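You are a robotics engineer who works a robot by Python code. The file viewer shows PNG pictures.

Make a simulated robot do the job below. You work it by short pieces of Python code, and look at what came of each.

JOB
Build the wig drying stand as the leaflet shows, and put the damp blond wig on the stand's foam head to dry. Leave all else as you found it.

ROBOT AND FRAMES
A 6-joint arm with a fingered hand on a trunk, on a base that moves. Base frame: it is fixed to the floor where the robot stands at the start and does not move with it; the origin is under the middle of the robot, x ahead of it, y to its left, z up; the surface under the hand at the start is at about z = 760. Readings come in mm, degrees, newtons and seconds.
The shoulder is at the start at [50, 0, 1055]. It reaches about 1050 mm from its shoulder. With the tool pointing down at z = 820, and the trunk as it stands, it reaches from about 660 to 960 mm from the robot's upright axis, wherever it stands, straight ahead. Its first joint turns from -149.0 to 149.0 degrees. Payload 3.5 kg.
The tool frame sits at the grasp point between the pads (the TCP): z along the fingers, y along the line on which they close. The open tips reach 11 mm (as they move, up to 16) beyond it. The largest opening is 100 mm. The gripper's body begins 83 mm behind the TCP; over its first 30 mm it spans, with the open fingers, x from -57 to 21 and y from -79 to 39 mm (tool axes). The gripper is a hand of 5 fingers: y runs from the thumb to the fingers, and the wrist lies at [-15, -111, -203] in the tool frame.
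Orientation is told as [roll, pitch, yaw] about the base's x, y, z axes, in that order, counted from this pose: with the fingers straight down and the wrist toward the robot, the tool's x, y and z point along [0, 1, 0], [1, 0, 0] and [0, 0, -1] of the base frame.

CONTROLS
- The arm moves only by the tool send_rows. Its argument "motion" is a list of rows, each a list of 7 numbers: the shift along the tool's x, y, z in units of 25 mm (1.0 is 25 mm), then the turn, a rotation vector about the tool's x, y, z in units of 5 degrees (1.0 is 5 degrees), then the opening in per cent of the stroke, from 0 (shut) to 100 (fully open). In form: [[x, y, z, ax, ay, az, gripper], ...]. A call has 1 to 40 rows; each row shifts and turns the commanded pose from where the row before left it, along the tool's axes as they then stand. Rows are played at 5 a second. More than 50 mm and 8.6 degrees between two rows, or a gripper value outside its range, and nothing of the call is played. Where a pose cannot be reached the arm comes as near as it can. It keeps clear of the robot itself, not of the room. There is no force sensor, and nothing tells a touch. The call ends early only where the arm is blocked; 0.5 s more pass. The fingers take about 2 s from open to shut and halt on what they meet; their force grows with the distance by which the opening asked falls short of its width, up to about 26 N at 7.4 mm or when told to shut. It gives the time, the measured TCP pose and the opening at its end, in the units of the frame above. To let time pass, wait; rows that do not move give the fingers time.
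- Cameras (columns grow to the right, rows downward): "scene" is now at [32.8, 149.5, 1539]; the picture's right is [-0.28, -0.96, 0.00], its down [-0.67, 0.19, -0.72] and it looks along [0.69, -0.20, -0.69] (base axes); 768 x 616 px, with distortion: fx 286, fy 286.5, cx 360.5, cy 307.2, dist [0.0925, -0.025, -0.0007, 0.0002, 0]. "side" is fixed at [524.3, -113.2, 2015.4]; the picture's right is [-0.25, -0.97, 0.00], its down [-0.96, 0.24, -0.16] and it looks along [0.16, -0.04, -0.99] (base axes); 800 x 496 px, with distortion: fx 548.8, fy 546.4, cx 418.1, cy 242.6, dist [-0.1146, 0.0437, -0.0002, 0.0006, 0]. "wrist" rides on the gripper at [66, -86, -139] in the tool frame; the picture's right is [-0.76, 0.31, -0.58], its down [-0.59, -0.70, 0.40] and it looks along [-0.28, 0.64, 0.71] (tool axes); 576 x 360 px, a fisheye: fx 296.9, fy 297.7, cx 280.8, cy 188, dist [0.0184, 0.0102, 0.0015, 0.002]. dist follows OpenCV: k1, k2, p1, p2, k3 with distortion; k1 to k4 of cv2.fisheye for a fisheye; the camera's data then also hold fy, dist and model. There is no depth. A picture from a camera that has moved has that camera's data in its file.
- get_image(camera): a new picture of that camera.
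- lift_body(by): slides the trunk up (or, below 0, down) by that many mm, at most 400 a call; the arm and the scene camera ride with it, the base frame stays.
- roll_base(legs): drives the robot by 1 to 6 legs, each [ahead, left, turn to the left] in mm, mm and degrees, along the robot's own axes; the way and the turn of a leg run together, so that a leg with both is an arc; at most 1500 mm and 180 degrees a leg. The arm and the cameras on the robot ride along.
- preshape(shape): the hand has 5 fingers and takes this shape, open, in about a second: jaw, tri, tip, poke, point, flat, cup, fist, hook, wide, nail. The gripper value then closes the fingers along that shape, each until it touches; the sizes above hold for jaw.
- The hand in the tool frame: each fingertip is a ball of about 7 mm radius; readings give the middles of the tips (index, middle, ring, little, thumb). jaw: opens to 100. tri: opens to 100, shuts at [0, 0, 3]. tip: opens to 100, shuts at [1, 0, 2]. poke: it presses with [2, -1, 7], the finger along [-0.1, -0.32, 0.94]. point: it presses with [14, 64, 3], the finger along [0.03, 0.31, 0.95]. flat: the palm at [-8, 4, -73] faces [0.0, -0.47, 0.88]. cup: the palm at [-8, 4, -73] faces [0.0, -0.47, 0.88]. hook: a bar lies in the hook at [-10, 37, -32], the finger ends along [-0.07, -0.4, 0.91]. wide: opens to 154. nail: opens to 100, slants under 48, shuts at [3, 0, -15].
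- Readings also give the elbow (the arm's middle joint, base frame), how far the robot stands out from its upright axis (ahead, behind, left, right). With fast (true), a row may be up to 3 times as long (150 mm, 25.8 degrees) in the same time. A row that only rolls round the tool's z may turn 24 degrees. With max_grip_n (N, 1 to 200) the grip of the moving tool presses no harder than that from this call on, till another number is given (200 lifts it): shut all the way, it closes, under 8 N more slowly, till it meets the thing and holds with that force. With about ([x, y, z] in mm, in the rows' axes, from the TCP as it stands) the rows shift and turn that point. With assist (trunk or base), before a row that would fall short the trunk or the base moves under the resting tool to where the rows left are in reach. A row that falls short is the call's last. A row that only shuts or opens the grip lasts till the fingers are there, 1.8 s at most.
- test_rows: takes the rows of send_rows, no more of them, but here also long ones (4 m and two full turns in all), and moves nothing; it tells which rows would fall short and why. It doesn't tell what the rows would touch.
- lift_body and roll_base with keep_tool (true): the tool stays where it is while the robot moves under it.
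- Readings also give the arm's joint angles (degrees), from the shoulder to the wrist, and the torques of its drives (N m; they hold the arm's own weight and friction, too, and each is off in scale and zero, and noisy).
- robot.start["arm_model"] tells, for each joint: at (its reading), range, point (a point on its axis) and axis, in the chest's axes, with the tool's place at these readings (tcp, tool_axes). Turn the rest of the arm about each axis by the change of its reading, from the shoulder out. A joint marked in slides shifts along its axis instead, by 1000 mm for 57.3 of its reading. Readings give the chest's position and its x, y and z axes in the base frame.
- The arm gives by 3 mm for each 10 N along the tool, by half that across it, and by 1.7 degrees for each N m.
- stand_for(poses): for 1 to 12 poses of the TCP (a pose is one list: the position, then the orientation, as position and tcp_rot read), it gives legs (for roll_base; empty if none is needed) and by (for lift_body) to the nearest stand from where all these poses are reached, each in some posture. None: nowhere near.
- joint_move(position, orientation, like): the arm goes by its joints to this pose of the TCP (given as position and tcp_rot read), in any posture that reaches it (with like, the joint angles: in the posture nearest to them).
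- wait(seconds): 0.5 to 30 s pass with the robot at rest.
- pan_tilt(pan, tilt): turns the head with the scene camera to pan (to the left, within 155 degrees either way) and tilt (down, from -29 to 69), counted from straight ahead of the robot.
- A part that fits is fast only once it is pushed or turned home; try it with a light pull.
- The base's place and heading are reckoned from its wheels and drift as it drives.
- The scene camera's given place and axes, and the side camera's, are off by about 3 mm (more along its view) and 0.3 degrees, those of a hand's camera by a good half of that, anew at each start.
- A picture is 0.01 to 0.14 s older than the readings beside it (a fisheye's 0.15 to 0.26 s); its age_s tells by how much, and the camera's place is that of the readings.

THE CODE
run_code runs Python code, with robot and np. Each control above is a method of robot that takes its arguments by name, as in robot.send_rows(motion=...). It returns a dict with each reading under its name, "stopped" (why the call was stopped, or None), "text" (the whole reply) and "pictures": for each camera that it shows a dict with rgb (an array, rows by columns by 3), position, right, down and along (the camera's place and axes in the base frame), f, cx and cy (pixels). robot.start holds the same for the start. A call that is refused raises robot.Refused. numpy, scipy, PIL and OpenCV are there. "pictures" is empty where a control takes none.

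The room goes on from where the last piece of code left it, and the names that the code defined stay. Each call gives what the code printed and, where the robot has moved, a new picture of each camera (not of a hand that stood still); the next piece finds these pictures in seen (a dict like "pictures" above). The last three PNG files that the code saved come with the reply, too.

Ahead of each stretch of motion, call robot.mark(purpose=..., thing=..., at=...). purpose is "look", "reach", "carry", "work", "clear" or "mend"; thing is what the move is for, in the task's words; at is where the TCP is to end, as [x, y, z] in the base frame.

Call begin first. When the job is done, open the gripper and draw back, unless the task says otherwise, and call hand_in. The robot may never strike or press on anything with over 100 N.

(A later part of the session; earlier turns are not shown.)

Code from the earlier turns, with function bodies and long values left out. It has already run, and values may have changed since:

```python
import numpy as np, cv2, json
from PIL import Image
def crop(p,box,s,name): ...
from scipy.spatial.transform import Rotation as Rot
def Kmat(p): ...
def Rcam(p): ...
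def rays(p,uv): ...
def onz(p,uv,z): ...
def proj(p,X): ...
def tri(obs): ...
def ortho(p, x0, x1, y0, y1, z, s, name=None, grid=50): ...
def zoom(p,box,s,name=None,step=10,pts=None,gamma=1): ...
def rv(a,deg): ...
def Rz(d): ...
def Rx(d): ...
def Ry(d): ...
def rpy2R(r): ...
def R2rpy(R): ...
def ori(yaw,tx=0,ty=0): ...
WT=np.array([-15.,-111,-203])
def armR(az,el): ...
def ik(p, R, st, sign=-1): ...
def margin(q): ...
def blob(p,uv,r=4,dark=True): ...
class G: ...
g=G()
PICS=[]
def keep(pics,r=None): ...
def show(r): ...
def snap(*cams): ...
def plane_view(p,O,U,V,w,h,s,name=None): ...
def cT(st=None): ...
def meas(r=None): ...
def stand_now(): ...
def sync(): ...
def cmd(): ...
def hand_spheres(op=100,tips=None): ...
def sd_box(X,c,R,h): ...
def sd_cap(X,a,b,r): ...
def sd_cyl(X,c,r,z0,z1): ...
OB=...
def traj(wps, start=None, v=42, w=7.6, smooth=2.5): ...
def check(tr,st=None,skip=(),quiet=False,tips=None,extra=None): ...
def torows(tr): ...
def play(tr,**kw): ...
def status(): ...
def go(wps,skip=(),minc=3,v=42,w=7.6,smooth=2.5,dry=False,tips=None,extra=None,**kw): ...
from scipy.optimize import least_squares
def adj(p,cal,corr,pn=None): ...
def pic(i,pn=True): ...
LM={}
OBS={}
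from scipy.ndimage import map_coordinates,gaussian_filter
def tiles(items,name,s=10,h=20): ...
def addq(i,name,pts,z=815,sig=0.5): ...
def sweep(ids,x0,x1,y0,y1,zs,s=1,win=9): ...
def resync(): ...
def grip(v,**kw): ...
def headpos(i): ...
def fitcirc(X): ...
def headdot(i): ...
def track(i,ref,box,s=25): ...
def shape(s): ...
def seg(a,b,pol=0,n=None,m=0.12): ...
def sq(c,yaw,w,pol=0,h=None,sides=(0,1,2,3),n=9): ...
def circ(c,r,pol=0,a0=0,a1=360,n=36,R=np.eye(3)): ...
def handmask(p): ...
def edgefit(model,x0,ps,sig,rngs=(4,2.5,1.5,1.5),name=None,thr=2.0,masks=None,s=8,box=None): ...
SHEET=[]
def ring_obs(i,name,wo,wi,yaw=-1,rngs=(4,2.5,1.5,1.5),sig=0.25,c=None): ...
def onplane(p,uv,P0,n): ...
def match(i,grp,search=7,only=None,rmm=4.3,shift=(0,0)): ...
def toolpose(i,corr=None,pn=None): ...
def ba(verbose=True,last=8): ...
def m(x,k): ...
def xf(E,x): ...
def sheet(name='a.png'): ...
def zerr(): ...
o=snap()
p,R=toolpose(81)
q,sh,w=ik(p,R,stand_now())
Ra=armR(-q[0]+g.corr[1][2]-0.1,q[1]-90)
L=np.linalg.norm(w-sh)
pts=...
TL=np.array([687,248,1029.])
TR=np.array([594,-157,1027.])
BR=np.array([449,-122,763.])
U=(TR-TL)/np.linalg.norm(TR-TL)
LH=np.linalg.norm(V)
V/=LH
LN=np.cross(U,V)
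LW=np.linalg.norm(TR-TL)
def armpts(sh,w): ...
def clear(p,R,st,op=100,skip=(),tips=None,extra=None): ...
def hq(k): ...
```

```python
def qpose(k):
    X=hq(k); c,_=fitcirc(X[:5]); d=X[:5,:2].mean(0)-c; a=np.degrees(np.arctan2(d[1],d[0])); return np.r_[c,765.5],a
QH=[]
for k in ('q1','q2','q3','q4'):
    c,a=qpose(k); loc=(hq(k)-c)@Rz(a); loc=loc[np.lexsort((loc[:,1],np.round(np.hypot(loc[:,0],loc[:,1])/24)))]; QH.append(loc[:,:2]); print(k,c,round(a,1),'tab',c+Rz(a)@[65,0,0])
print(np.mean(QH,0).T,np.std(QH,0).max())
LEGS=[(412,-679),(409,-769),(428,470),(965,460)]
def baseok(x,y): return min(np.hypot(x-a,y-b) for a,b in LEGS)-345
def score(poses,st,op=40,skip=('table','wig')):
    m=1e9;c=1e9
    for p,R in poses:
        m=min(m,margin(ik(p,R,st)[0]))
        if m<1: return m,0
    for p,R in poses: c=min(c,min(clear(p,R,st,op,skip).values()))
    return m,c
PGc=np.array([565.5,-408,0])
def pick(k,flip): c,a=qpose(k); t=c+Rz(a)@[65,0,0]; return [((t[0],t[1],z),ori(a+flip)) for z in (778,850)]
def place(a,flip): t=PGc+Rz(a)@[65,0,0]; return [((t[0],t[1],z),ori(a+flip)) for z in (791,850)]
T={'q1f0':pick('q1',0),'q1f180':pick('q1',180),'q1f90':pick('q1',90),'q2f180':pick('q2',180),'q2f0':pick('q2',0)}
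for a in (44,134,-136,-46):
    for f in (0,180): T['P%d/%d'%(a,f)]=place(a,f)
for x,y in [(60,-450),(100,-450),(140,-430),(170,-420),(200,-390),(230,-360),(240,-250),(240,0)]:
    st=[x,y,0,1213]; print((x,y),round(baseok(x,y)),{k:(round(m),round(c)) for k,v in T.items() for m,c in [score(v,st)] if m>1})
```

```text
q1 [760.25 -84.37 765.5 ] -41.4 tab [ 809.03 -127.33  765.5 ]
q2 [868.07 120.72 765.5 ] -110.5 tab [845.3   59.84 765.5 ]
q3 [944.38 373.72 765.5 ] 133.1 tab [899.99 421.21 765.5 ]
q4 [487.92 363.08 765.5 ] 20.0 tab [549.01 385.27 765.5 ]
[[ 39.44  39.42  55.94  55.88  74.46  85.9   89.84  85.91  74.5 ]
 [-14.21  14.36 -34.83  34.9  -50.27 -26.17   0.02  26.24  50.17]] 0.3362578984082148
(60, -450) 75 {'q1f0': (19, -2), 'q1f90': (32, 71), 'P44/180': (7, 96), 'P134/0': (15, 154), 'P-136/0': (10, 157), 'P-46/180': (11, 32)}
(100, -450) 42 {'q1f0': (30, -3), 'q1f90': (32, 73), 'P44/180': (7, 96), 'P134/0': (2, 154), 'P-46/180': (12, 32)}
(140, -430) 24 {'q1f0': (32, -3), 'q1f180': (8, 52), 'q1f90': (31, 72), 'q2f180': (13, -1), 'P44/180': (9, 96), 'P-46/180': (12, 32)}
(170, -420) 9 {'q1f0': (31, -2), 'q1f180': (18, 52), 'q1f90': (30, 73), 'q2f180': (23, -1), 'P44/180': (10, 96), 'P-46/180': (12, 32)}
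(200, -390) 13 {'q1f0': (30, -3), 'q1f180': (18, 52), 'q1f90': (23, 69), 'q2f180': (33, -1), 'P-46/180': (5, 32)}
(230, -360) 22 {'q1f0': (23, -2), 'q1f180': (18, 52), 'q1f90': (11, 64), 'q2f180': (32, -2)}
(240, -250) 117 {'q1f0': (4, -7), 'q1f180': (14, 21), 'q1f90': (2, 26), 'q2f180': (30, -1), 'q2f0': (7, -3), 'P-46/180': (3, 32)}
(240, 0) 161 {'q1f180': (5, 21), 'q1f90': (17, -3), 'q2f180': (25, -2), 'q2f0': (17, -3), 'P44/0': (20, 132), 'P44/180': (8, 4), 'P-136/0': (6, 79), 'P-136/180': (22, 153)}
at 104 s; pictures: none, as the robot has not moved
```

```python
c,a=qpose('q2'); t=c+Rz(a)@[65,0,0]; res=[]
for x,y in [(100,-500),(120,-470),(140,-450),(170,-420),(200,-390),(230,-360),(240,-250),(240,-100),(240,50)]:
    st=[x,y,0,1213]; best=[]
    for f in (0,180):
        for tx in (-15,0,15):
            for ty in (-30,-20,-10,0,10,20,30):
                m,cl=score([((t[0],t[1],z),ori(a+f,tx,ty)) for z in (778,830)],st)
                if m>2: best.append((round(cl),round(m),f,tx,ty))
    best.sort(reverse=True); print((x,y),best[:6])
```

```text
(100, -500) [(1, 6, 180, -15, -10), (-3, 14, 180, -15, -30), (-3, 11, 180, -15, -20), (-3, 6, 180, 0, -30), (-3, 2, 180, 0, -20)]
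(120, -470) [(13, 9, 180, -15, 0), (-2, 16, 180, -15, -10), (-2, 7, 180, 0, -10), (-3, 24, 180, -15, -30), (-3, 21, 180, -15, -20), (-3, 17, 180, 0, -30)]
(140, -450) [(28, 10, 180, -15, 10), (10, 18, 180, -15, 0), (10, 2, 180, 0, 10), (-2, 25, 180, -15, -10), (-3, 30, 180, -15, -20), (-3, 28, 180, -15, -30)]
(170, -420) [(49, 3, 180, -15, 30), (38, 13, 180, -15, 20), (24, 22, 180, -15, 10), (20, 7, 180, 0, 20), (12, 4, 180, 15, 10), (7, 30, 180, -15, 0)]
(200, -390) [(43, 16, 180, -15, 30), (33, 26, 180, -15, 20), (27, 11, 180, 0, 30), (20, 29, 180, -15, 10), (16, 10, 180, 15, 20), (16, 3, 180, 15, 30)]
(230, -360) [(36, 27, 180, -15, 30), (26, 28, 180, -15, 20), (20, 24, 180, 0, 30), (20, 23, 180, 15, 20), (19, 30, 180, 15, 10), (19, 16, 180, 15, 30)]
(240, -250) [(19, 33, 180, 15, 20), (18, 10, 0, 15, -20), (17, 33, 180, 15, 10), (17, 32, 180, 15, 30), (15, 15, 0, 15, -10), (11, 33, 180, 15, 0)]
(240, -100) [(16, 32, 180, 15, 20), (16, 12, 0, 15, -20), (14, 32, 180, 15, 10), (14, 28, 180, 15, 30), (12, 18, 0, 15, -10), (9, 31, 180, 15, 0)]
(240, 50) [(14, 29, 180, 15, 20), (14, 15, 0, 15, -20), (13, 32, 180, 15, 10), (11, 22, 180, 15, 30), (10, 22, 0, 15, -10), (8, 31, 180, 15, 0)]
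at 104 s; pictures: none, as the robot has not moved
```

```python
def roll(to,scale=0.96,via=None,**kw):
    st=stand_now(); legs=[]; cur=np.array(st[:2]); h=st[2]
    for t in (via or [])+[to]:
        d=Rz(-h)[:2,:2]@(np.array(t[:2])-cur) if h else np.array(t[:2])-cur; legs.append([float(d[0]*scale),float(d[1]*scale),float((t[2] if len(t)>2 else h)-h)]); cur=np.array(t[:2])
    r=robot.roll_base(legs=legs,**kw); g.last=r; c=g.corr[g.stand].copy(); g.stand+=1; g.corr[g.stand]=c
    sync(); print('stand',g.stand,np.round(stand_now(),1),r['stopped']); status(); return r
def rollcheck(to,skip=(),extra=None,via=None):
    st=np.array(stand_now()); p,R=cmd(); cl={}; pts=[st[:2]]+[np.array(v[:2],float) for v in (via or [])+[to]]
    for a,b in zip(pts,pts[1:]):
        for s in np.linspace(0,1.04,27):
            d=a+(b-a)*s-st[:2]
            for k,v in clear(p+[*d,0],R,st+[*d,0,0],g.grip,skip,None,extra).items(): cl[k]=min(cl.get(k,1e9),v)
    print('roll clear',{k:round(v) for k,v in cl.items() if v<90}); return min(cl.values())
OB['column']=lambda X:sd_cyl(X,(933,-179),15,760,850); OB['spike']=lambda X:sd_cyl(X,(924,-102),12,760,850)
c,a=qpose('q1'); t=c+Rz(a)@[65,0,0]
robot.mark(purpose='reach',thing='first grate',at=[t[0],t[1],778])
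assert rollcheck((170,-415))>15
roll((170,-415)); o0=snap('wrist','side')
go([((815,-260,900),ori(60),45),((t[0],t[1],860),ori(a+180),35)]); o=snap()
zoom(PICS[o['wrist']],(60,130,360,360),4.5,'a.png',20,pts=proj(pic(o['wrist']),hq('q1')))
```

```text
roll clear {'wig': 66}
stand 2 [ 163.9 -416.1   -0.6 1213.1] None
t 106.0 at [ 815.  -412.3  899.5] err [0. 0. 0.] rerr [0. 0. 0.] w 45.4 tq [-0.48, 14.0, 2.35, -6.35, 0.15, 0.92, -0.07] chest z 1213.1
pics {'wrist': 98, 'side': 99}
rows 21 margin 7.4 jump 10 qmin [ -19.   77.    0.    1.    0.  -98. -122.] qmax [  0.  79.   0.  15.  38. -40.  -1.] {'wall': 52}
t 110.5 at [ 809.8 -125.3  859.1] err [ 0.7  2.  -0.9] rerr [-0.23  0.2   0.13] w 34.6 tq [-0.13, 19.9, 2.41, -6.41, 0.72, -0.58, -0.04] chest z 1212.4
pics {'wrist': 100, 'side': 101, 'scene': 102}
at 111 s; pictures: scene, wrist, side, a.png
```

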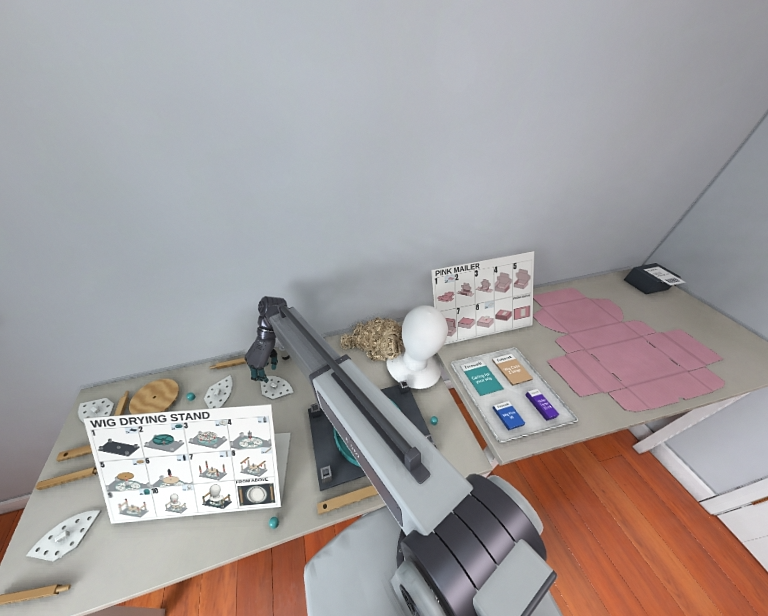

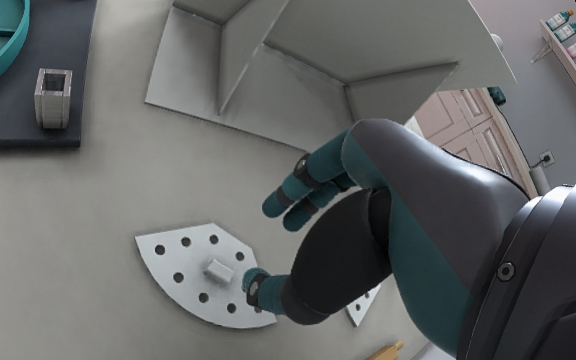

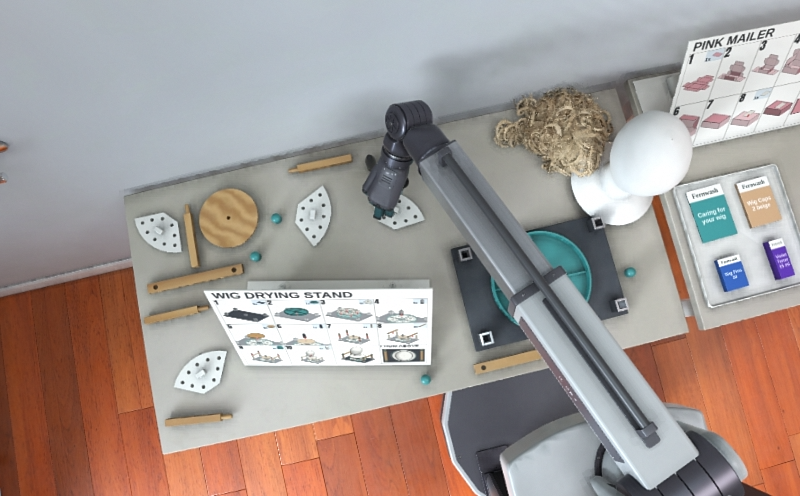

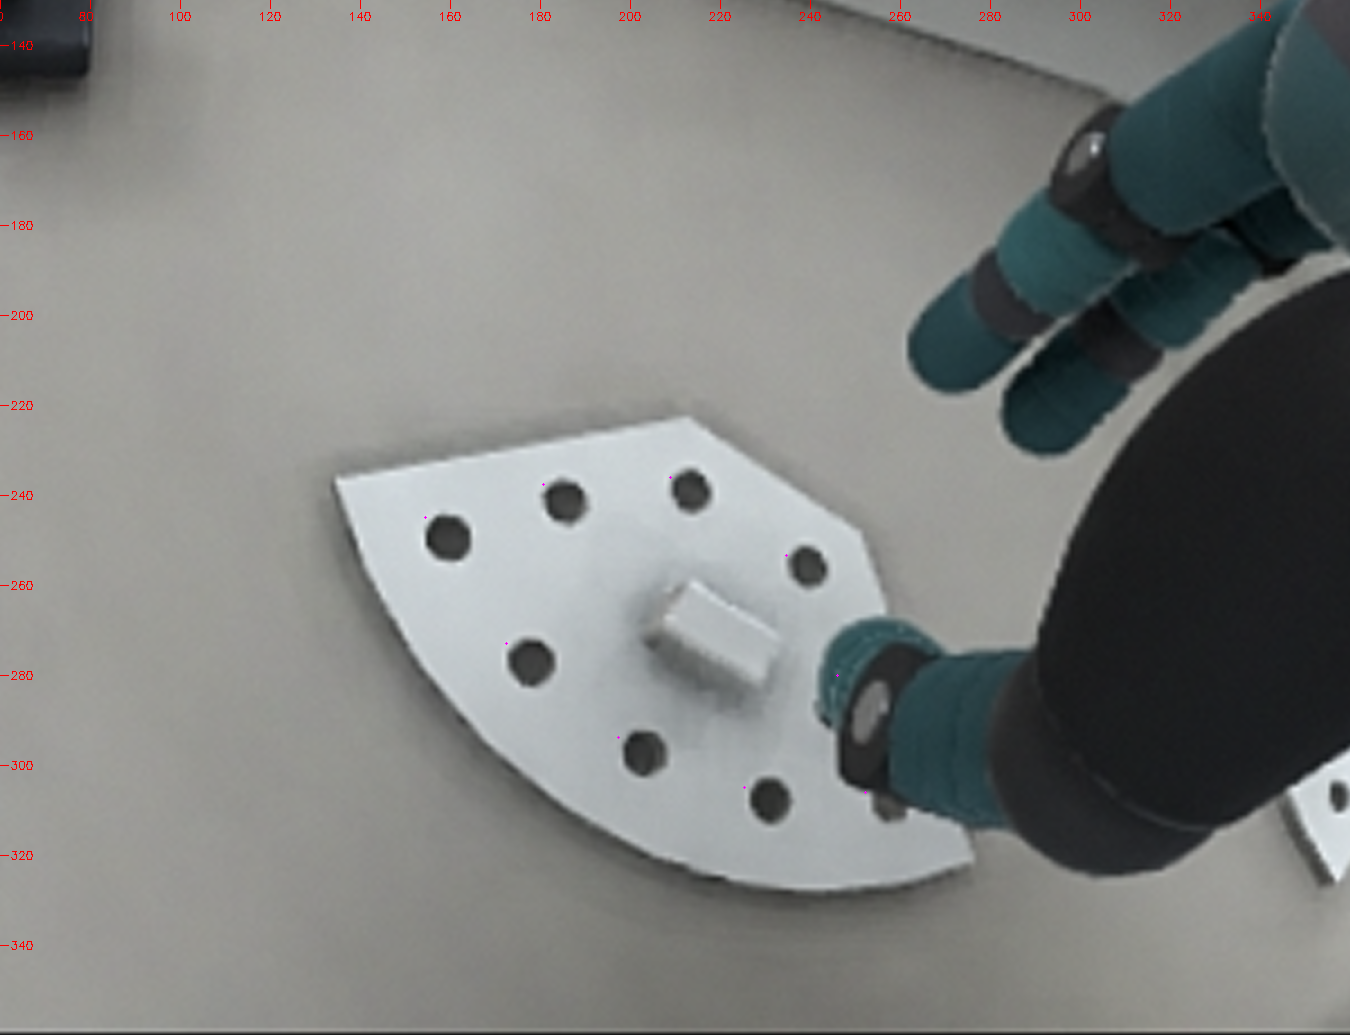

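```python
match(100,'q1',8); match(98,'q1',8,only=[0,1,2,3,4]); match(102,'q4',6); match(102,'q2',6); match(102,'r1',6,rmm=5); ba(False)
ring_obs(100,'BL',26.5,17); ba()
c,a=qpose('q1'); print(c,a)
def tabm(x,k): return xf(sq((x[0],0,x[1]),0,x[2],1,h=x[3]),np.r_[c,0,0,a])
x=edgefit(tabm,[65,14,10,20],[pic(100),pic(6),pic(7)],[2,3,1,1],thr=1.2); print(x,g.fit)
QOUT=np.vstack([circ((0,0,0),106,1,-42,42,20),seg(Rz(45)@[104,-2.6,0],Rz(45)@[36,-2.6,0],1),seg(Rz(-45)@[36,2.6,0],Rz(-45)@[104,2.6,0],1)])
def qm(x,k): return xf(np.vstack([circ((0,0,0),x[0],1,-42,42,20),seg(Rz(45)@[104,-x[1],0],Rz(45)@[36,-x[2],0],1),seg(Rz(-45)@[36,x[2],0],Rz(-45)@[104,x[1],0],1),seg((x[3],-22,0),(x[3],22,0),-1)]),np.r_[c,0,0,a])
x=edgefit(qm,[106,2.6,2.6,26],[pic(100),pic(6)],[2,2,2,2]); print(x,g.fit); sheet()
```

```text
match 100 q1 7 of 9 [6.6 5.  3. ]
match 98 q1 0 of 5 [0.  7.5 8. ]
match 102 q4 9 of 9 [ 7.9 -0.5 -0.5]
match 102 q2 9 of 9 [ 5.7  0.  -1. ]
match 102 r1 1 of 2 [ 0.9  0.  -1.5]
wrist cal [ 0.02 -0.13  0.11  0.68  1.13 -2.94] stand 2 [ 1.69 10.63 -0.36]
BL 100 [ 664.18 -254.95    0.17   26.41   16.84] n 72 rms 0.25
wrist cal [ 0.01 -0.16  0.16  1.03  1.39 -2.65] stand 2 [ 1.64 12.26 -0.48]
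 sd wrist [0.08 0.08 0.08 0.82 0.68 0.97] side [-0.01  0.03 -0.01 -2.02  2.35  3.77]
 pic 80 wrist 5 rms 0.13 pn [ 0.   -0.02 -0.08  0.26 -0.18 -0.11] []
 pic 81 side 2 rms 0.10 pn None []
 pic 83 wrist 3 rms 0.14 pn [ 0.02 -0.04  0.06  0.54  0.49  0.56] []
 pic 84 wrist 1 rms 0.14 pn [ 0.02  0.07 -0.02 -1.05 -0.08 -1.04] []
 pic 87 wrist 1 rms 0.17 pn [ 0.   -0.11 -0.05  1.12 -0.48  0.97] []
 pic 95 wrist 7 rms 0.20 pn [ 0.01  0.06  0.02 -0.27  0.43 -1.39] []
 pic 100 wrist 8 rms 0.18 pn [-0.07  0.02 -0.13 -0.13 -0.14 -0.35] []
 pic 102 scene 19 rms 0.17 pn [-0.03 -0.01  0.15  0.13  0.14 -0.16] []
 touch HB [0.92 0.66 0.53]
[760.49 -83.74 765.5 ] -41.309003380633996
[65.73 13.27 11.07 21.45] {'sd': array([0.09, 0.17, 0.16, 0.22]), 'n': 107, 'rms': 0.36558534270496584}
[105.84   3.09   2.62  25.56] {'sd': array([0.07, 0.21, 0.2 , 0.12]), 'n': 86, 'rms': 0.20907245765490168}
at 111 s; pictures: a.png
```

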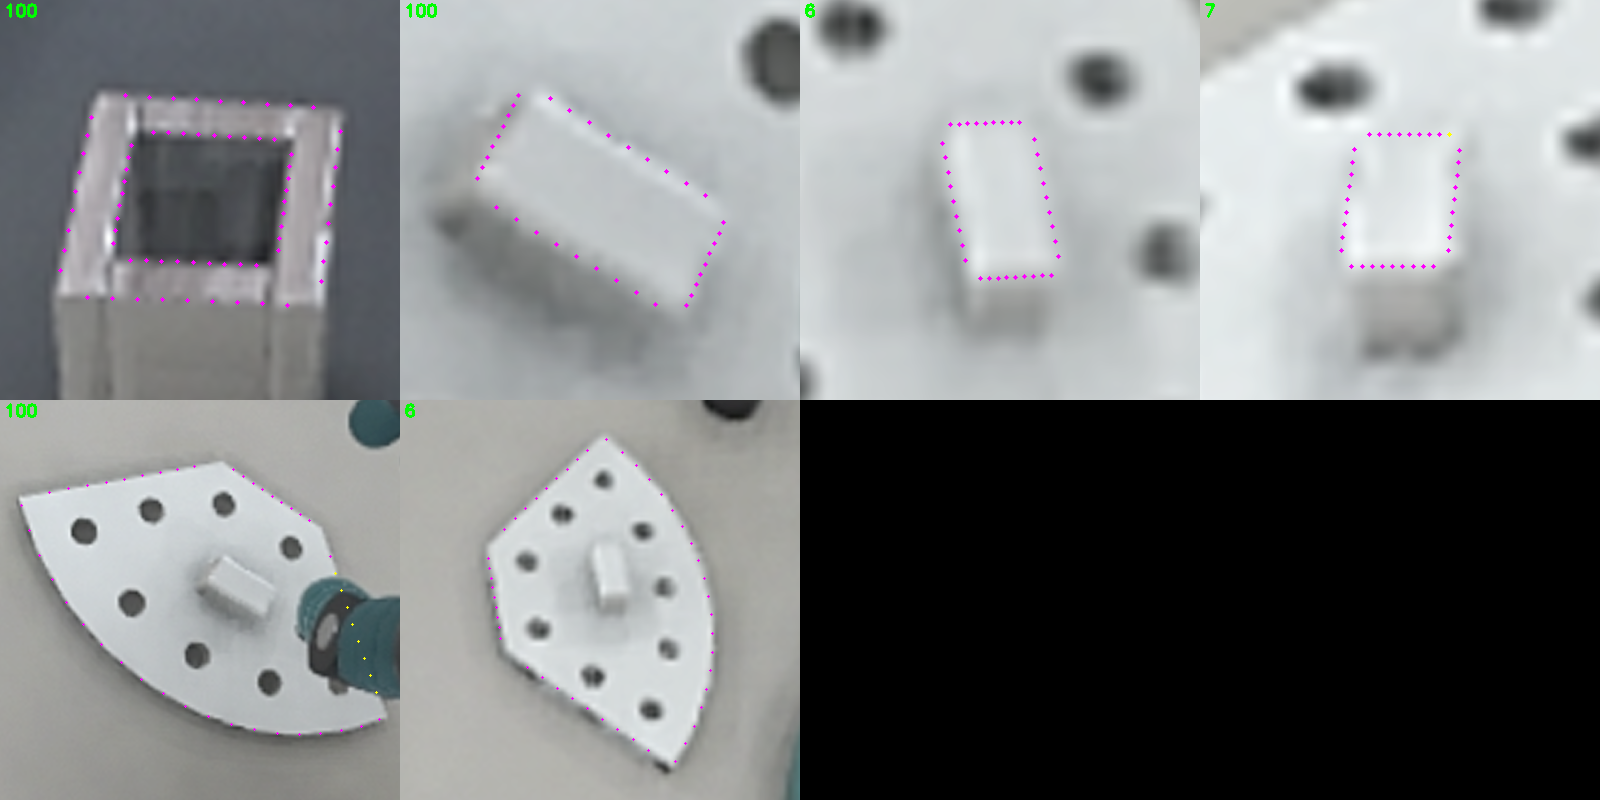

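```python
def resync(i=None,rot=True):
    A,t=cT()
    if i is None: p,R=meas()
    else: p,R=toolpose(i,pn=g.pn.get(i))
    g.po=A.T@(p-t)
    if rot: g.Ro=A.T@R
def strut(X):
    L=(X-TL)@np.c_[U,V,LN]; h=np.array([-U[1],U[0],0]); h=h*np.sign(h[0]); d=(X-TL)@h
    return np.maximum.reduce([np.abs(L[:,0]-LW/2)-135,-np.sign(LN@h)*L[:,2],d-(5-(X[:,2]-765)*0.25),X[:,2]-960])
OB['struts']=strut
QM=np.c_[np.mean(QH,0),np.zeros(9)]
def qfit(i,x0,sig=(4,4,4,4,4,4),search=5):
    p=pic(i); x0=np.array(x0,float); f3=lambda x:QM@Rot.from_euler('xyz',x[3:],degrees=True).as_matrix().T+x[:3]
    X=f3(x0); uv=proj(p,X); rad=4.3*p['f']/np.linalg.norm(X-p['position'],axis=1); gr=p['rgb'].astype(float).mean(2); mk=handmask(p); H,Wd=gr.shape
    r0=rad.mean(); dog=gaussian_filter(gr,r0*1.6+0.5)-gaussian_filter(gr,r0*0.6)
    vis=np.array([r*1.25+6<u[0]<Wd-r*1.25-6 and r*1.25+6<u[1]<H-r*1.25-6 and not mk[int(u[1]-r*.9):int(u[1]+r*.9),int(u[0]-r*.9):int(u[0]+r*.9)].any() for u,r in zip(uv,rad)])
    best=max((np.arctan(map_coordinates(dog,[uv[vis,1]+b,uv[vis,0]+a],order=1)/60).sum(),a,b) for a in np.arange(-search,search+.1,.5) for b in np.arange(-search,search+.1,.5))
    # then the outline and the hole rims as edges
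    E=np.vstack([circ((0,0,0),105.9,1,-42,42,24),seg(Rz(45)@[103,-2.9,0],Rz(45)@[36,-2.9,0],1,12),seg(Rz(-45)@[36,2.9,0],Rz(-45)@[103,2.9,0],1,12),seg((25.6,20,0),(25.6,-20,0),1,8)]+[circ(h,4.2,-1,n=10) for h in QM[vis]])
    sol=least_squares(lambda x:np.r_[(proj(p,f3(x))[vis]-uv[vis]-best[1:]).ravel(),(x-x0)/np.array(sig)],x0)
    x=edgefit(lambda x,k:xf(E,x),sol.x,[p],sig,rngs=(3.5,2,1.5),box=800,thr=3); print('grate',x,'tab',xf(np.array([[65.7,0,0,0,0,0,0]]),x)[0,:3],'n',g.fit['n'],'rms %.2f'%g.fit['rms'],'sd',g.fit['sd']); return x
resync(100); c,a=qpose('q1'); t=c+Rz(a)@[65.7,0,0]; SHEET.clear()
go([((t[0],t[1],797),ori(a+180),28,22)]); o=snap('wrist')
x=qfit(o['wrist'],[c[0],c[1],765.5,0,0,a],(4,4,.5,.2,.2,3)); sheet()
```

```text
rows 6 margin 17.1 jump 1 qmin [ -19.   74.    0.   15.   31.  -98. -124.] qmax [ -19.   78.    0.   16.   32.  -94. -121.] {'table': 25, 'wall': 51, 'column': 56, 'spike': 54}
t 112.2 at [ 809.  -129.2  797.4] err [-0.9 -2.1  0.4] rerr [ 0.36 -0.05  0.13] w 27.3 tq [-0.11, 19.76, 2.31, -8.37, 0.75, -0.45, -0.09] chest z 1212.4
pics {'wrist': 103}
grate [779.62 -78.55 764.72   0.03   0.12 -51.57] tab [ 820.45 -130.02  764.59] n 22 rms 0.21 sd [0.45 0.34 0.72 0.2  0.24 0.31]
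at 112 s; pictures: scene, wrist, side, a.png
```

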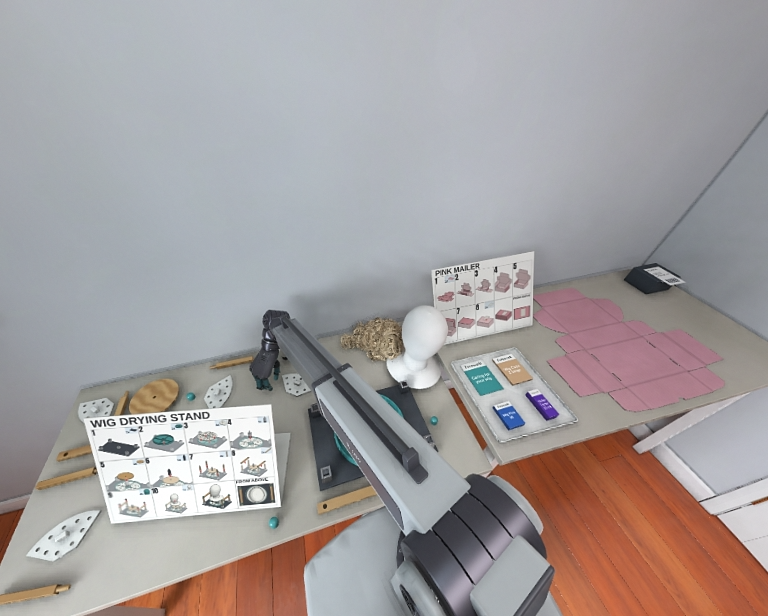

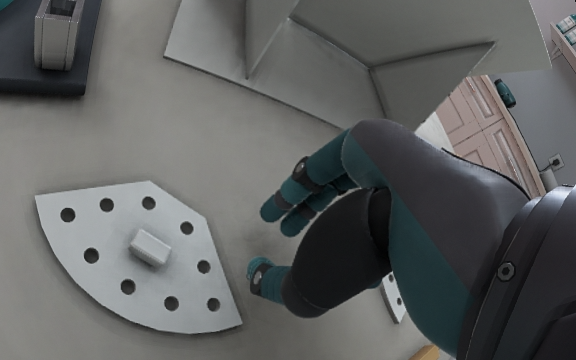

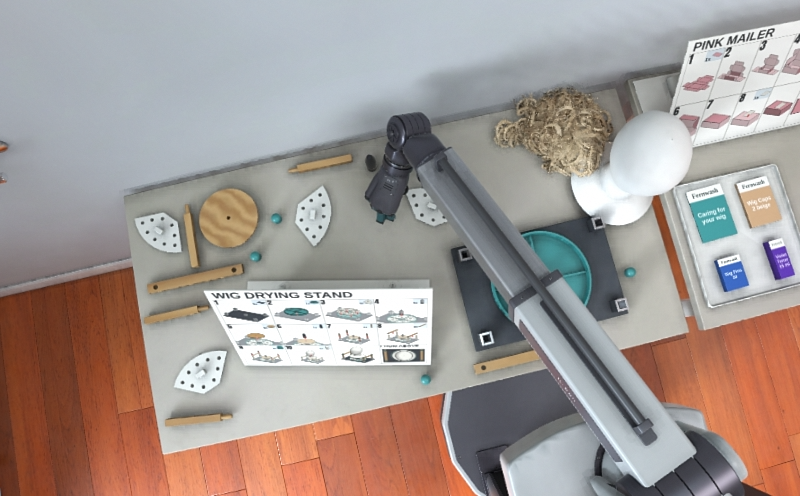

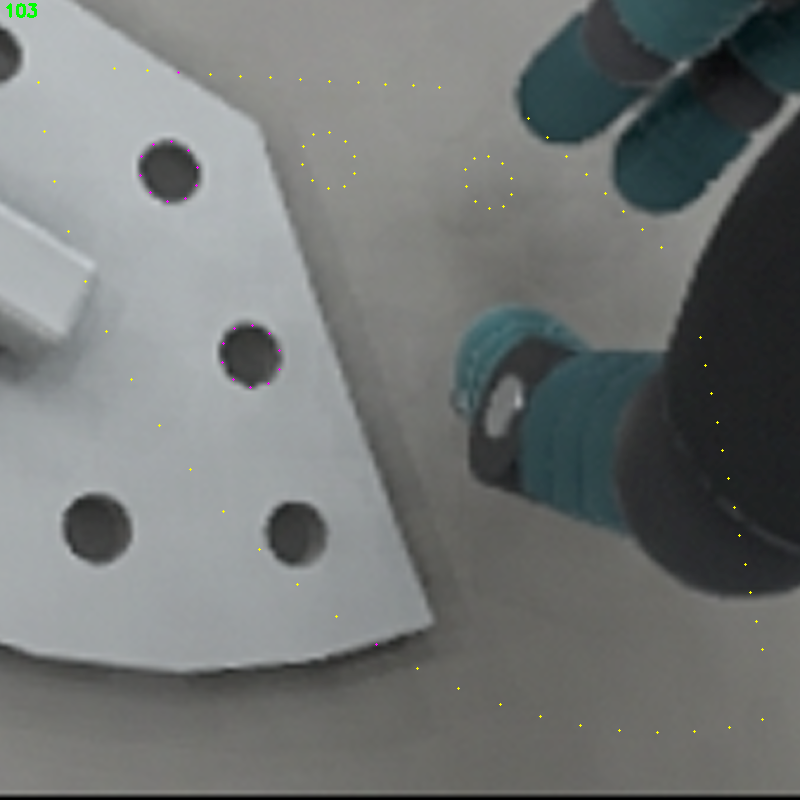

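```python
def qguess(i,uv,z=765.5):
    X=onz(pic(i),uv,z)[:,:2]; best=None
    for a in np.arange(-180,180,1.):
        Y=(QM@Rz(a+1e-9).T)[:,:2]
        for t in ([X.mean(0)-Y.mean(0)] if len(X)==9 else [X[0]-y for y in Y]):
            d=np.linalg.norm(X[:,None]-(Y+t)[None],axis=2).min(1).mean()
            if best is None or d<best[0]: best=(d,t,a)
    print('guess',best); return [best[1][0],best[1][1],z,0,0,best[2]]
x=qfit(103,qguess(103,[(68,215),(107,205),(148,203),(187,228),(204,267),(213,304),(171,303),(127,287),(91,256)]),(4,4,3,.2,.2,3)); sheet()
print('z err',x[2]-765.5)
def diffpic(i,j,name='b.png'):
    a=PICS[i]['rgb'].astype(float);b=PICS[j]['rgb'].astype(float); b*=a.mean()/b.mean(); Image.fromarray(np.clip(128+(a-b)*1.5,0,255).astype(np.uint8)).resize((1600,992)).save(name)
o=snap('side'); diffpic(o['side'],101)
```

```text
guess (np.float64(0.4919603649696033), array([ 747.57, -154.38]), np.float64(-39.0))
grate [ 746.95 -154.62  764.29    0.04   -0.18  -38.6 ] tab [ 798.29 -195.61  764.5 ] n 146 rms 0.25 sd [0.05 0.06 0.21 0.14 0.2  0.06]
z err -1.2115590087757937
pics {'side': 104}
at 112 s; pictures: a.png, b.png
```

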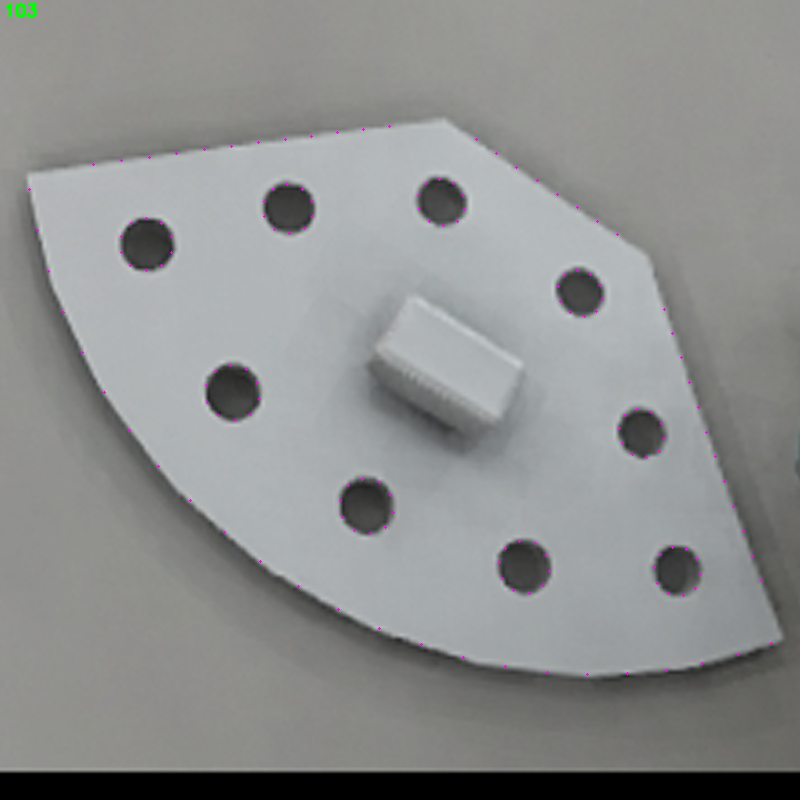

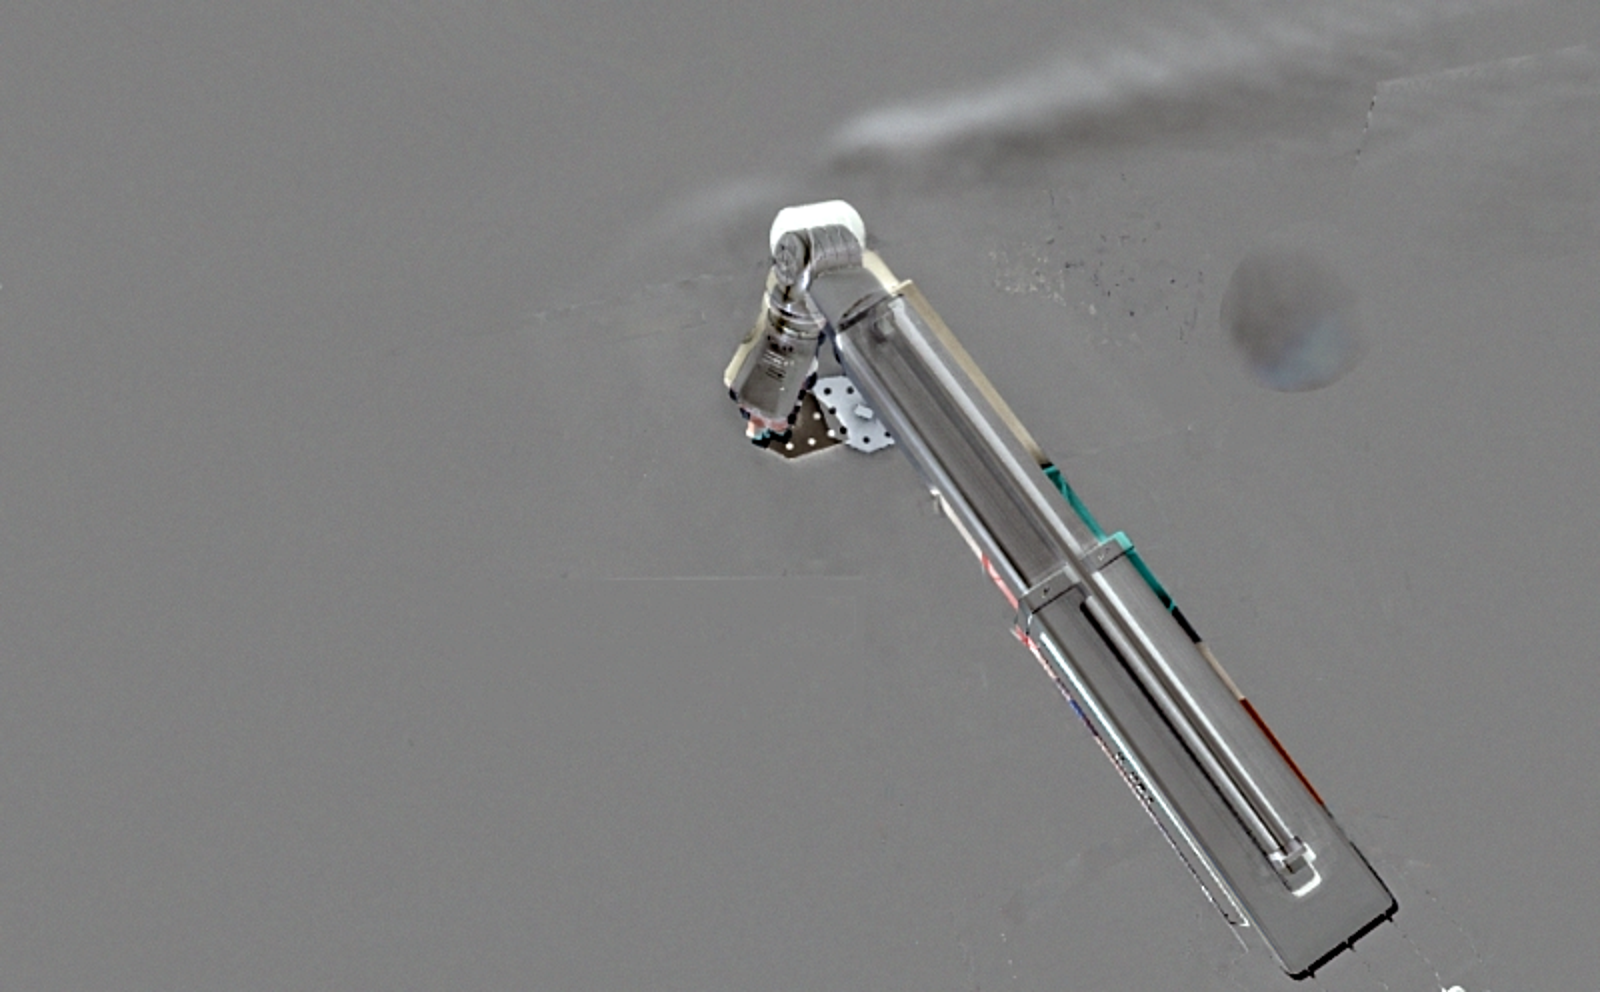

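```python
def tabof(x): return xf(np.array([[65.7,0,0,0,0,0,0]]),x)[0,:3]
robot.mark(purpose='reach',thing='first grate',at=[798,-196,778])
resync(); t=tabof(x); xq=x
go([((t[0],t[1],799),ori(x[5]+180),28,22),((t[0],t[1],792),None,None,8)]); o=snap('wrist')
x=qfit(o['wrist'],xq,(4,4,1,.2,.2,3)); sheet()
```

```text
rows 7 margin 18.1 jump 2 qmin [ -19.   73.    0.   15.   29.  -97. -131.] qmax [ -14.   74.    0.   16.   31.  -94. -125.] {'table': 20, 'wall': 52, 'column': 56, 'spike': 56}
t 114.1 at [ 799.  -193.5  793.4] err [0.7 2.1 1.4] rerr [-0.19 -0.23 -0.08] w 28.0 tq [-0.8, 18.84, 2.26, -8.89, 0.7, -0.56, -0.04] chest z 1212.4
pics {'wrist': 105}
grate [ 742.35 -153.96  767.9     0.07   -0.14  -37.78] tab [ 794.28 -194.21  768.06] n 26 rms 0.62 sd [0.4  0.51 0.78 0.2  0.21 0.37]
at 114 s; pictures: scene, wrist, side, a.png
```

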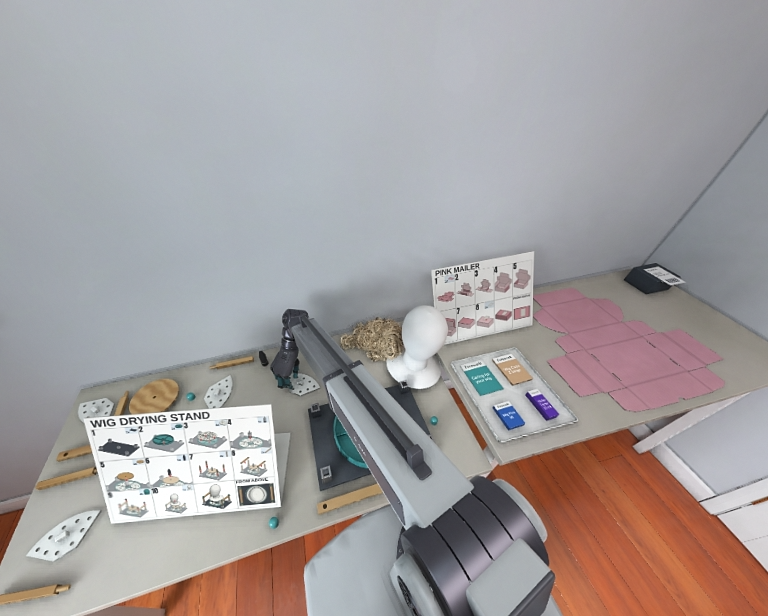

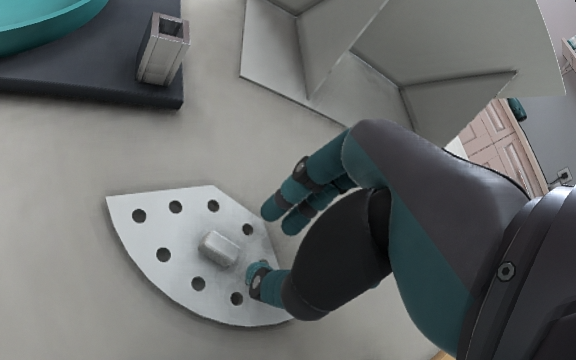

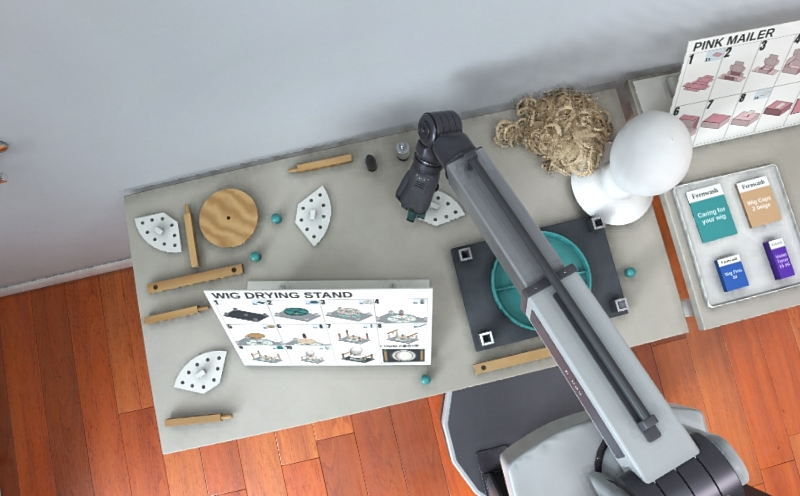

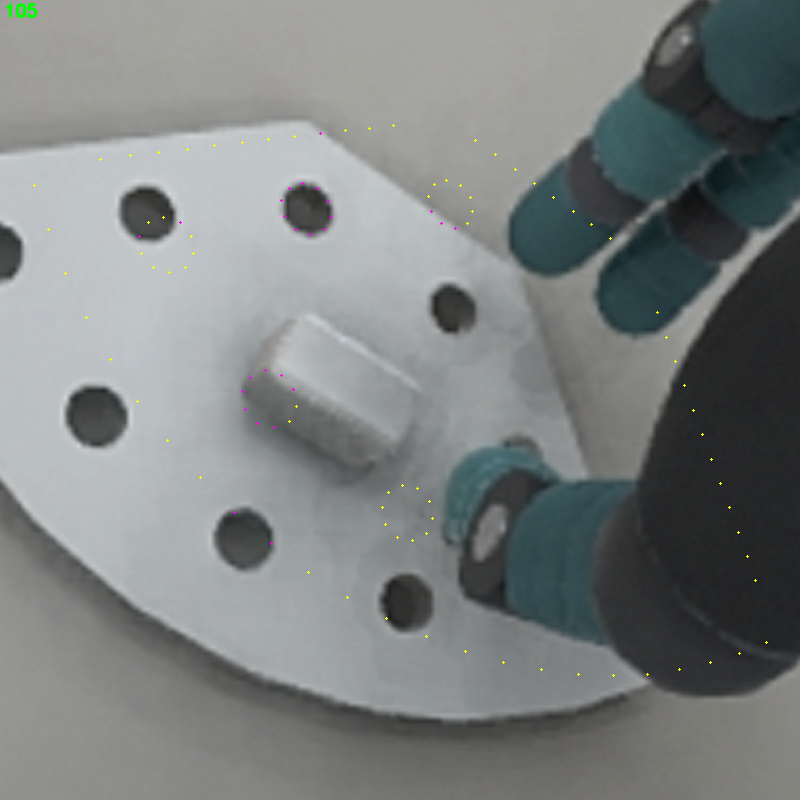

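```python
x1=qfit(105,qguess(105,[(139,216),(175,207),(213,206),(247,229),(236,298),(198,283),(163,254)]),(4,4,3,.2,.2,3))
r=robot.wait(seconds=1); g.last=r; o=snap('wrist','side')
x2=qfit(o['wrist'],x1,(4,4,3,.2,.2,3)); sheet()
```

```text
guess (np.float64(0.29949327039853274), array([ 742.65, -178.87]), np.float64(-38.0))
grate [ 742.67 -179.48  766.57   -0.09   -0.2   -37.92] tab [ 794.5  -219.86  766.8 ] n 118 rms 0.28 sd [0.08 0.1  0.19 0.16 0.18 0.08]
pics {'wrist': 106, 'side': 107}
grate [ 742.14 -181.19  766.2    -0.09   -0.23  -37.89] tab [ 793.99 -221.54  766.47] n 118 rms 0.27 sd [0.08 0.1  0.17 0.15 0.15 0.08]
at 115 s; pictures: scene, wrist, side, a.png
```

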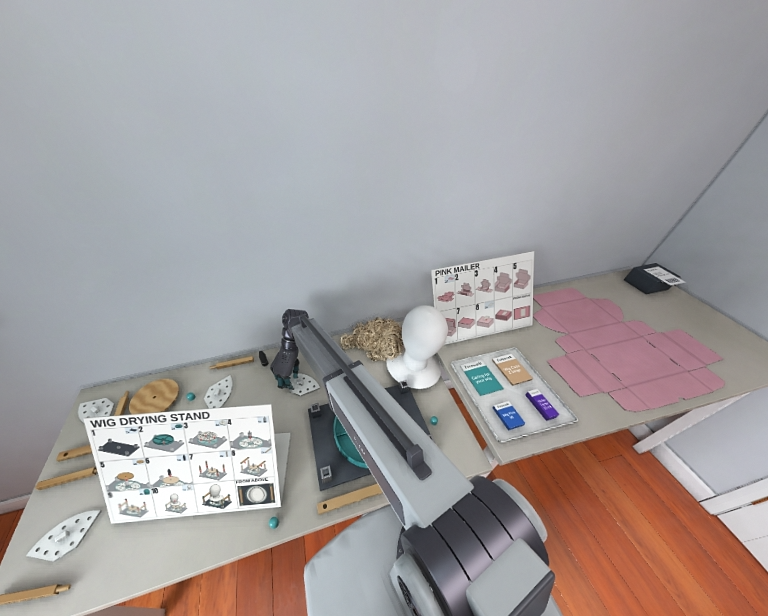

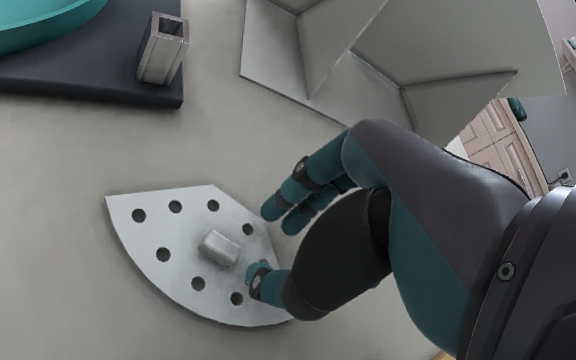

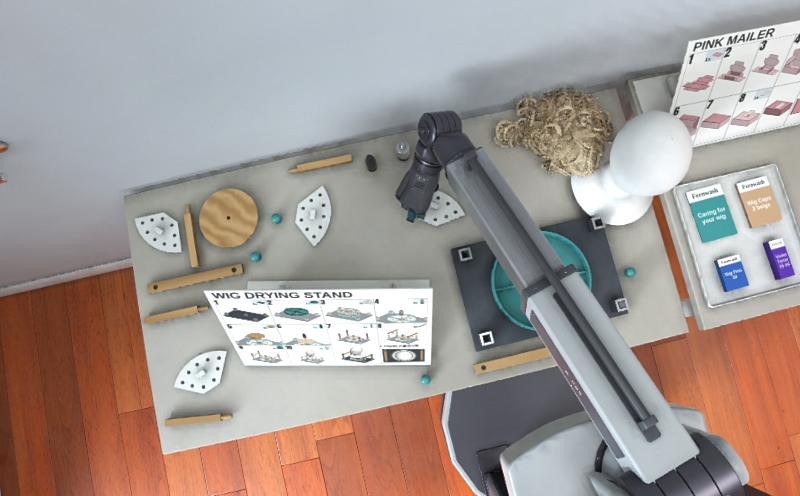

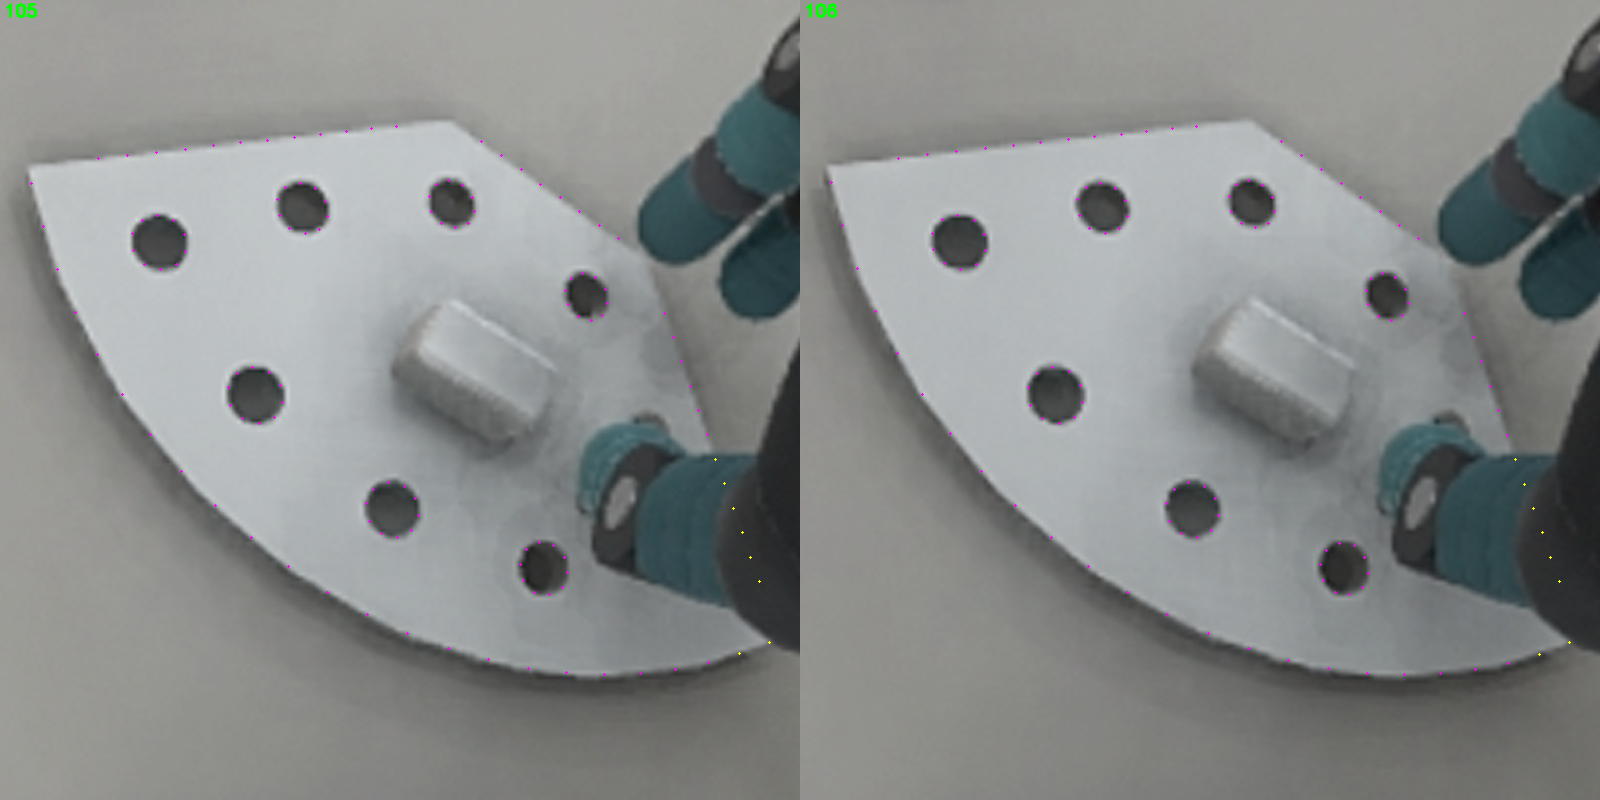

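```python
resync(106); t=tabof(x2); z=766.1+12.6
go([((t[0],t[1],794),ori(x2[5]+180),28,14),((t[0],t[1],z),None,None,7)]); o=snap('wrist')
x=qfit(o['wrist'],x2,(4,4,2,.2,.2,3)); p,R=toolpose(o['wrist']); rel=R.T@(tabof(x)-p); print('tab in tool',rel)
if np.abs(rel[:2]).max()<2.6:
    grip(0); o=snap('wrist'); x=qfit(o['wrist'],x,(4,4,2,2,2,3)); p,R=toolpose(o['wrist']); print('tab in tool',R.T@(tabof(x)-p))
sheet()
```

```text
rows 7 margin 17.4 jump 1 qmin [ -14.   72.    0.   14.   27.  -98. -134.] qmax [ -12.   73.    0.   15.   28.  -97. -131.] {'table': 7, 'wall': 60, 'column': 64}
t 116.7 at [ 793.5 -220.3  778.5] err [-0.5  1.2 -0.2] rerr [0.04 0.22 0.01] w 28.4 tq [-0.89, 18.17, 2.32, -9.12, 0.61, -0.57, -0.09] chest z 1212.4
pics {'wrist': 108}
grate [ 741.81 -180.09  766.26   -0.14   -0.27  -38.14] tab [ 793.48 -220.67  766.57] n 60 rms 0.33 sd [0.2  0.19 0.34 0.19 0.18 0.14]
tab in tool [ 0.29 -0.25 11.93]
t 118.2 at [ 793.4 -220.3  778.9] err [-0.6  1.2  0.2] rerr [0.04 0.22 0.01] w 10.2 tq [-0.38, 18.34, 2.35, -8.9, 0.68, -0.56, -0.1] chest z 1212.4
  tips [[9.3, 15.8, 3.6], [-9.7, 12.8, 4.5], [-22.7, -15.8, -41.0], [-33.2, -15.9, -48.5], [0.3, -10.7, 2.6]]
pics {'wrist': 109}
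grate [ 741.84 -180.06  766.07   -0.37   -0.17  -38.25] tab [ 793.43 -220.74  766.26] n 60 rms 0.31 sd [0.3  0.26 0.42 0.52 0.41 0.21]
tab in tool [ 0.31 -0.33 12.64]
at 118 s; pictures: scene, wrist, side, a.png
```

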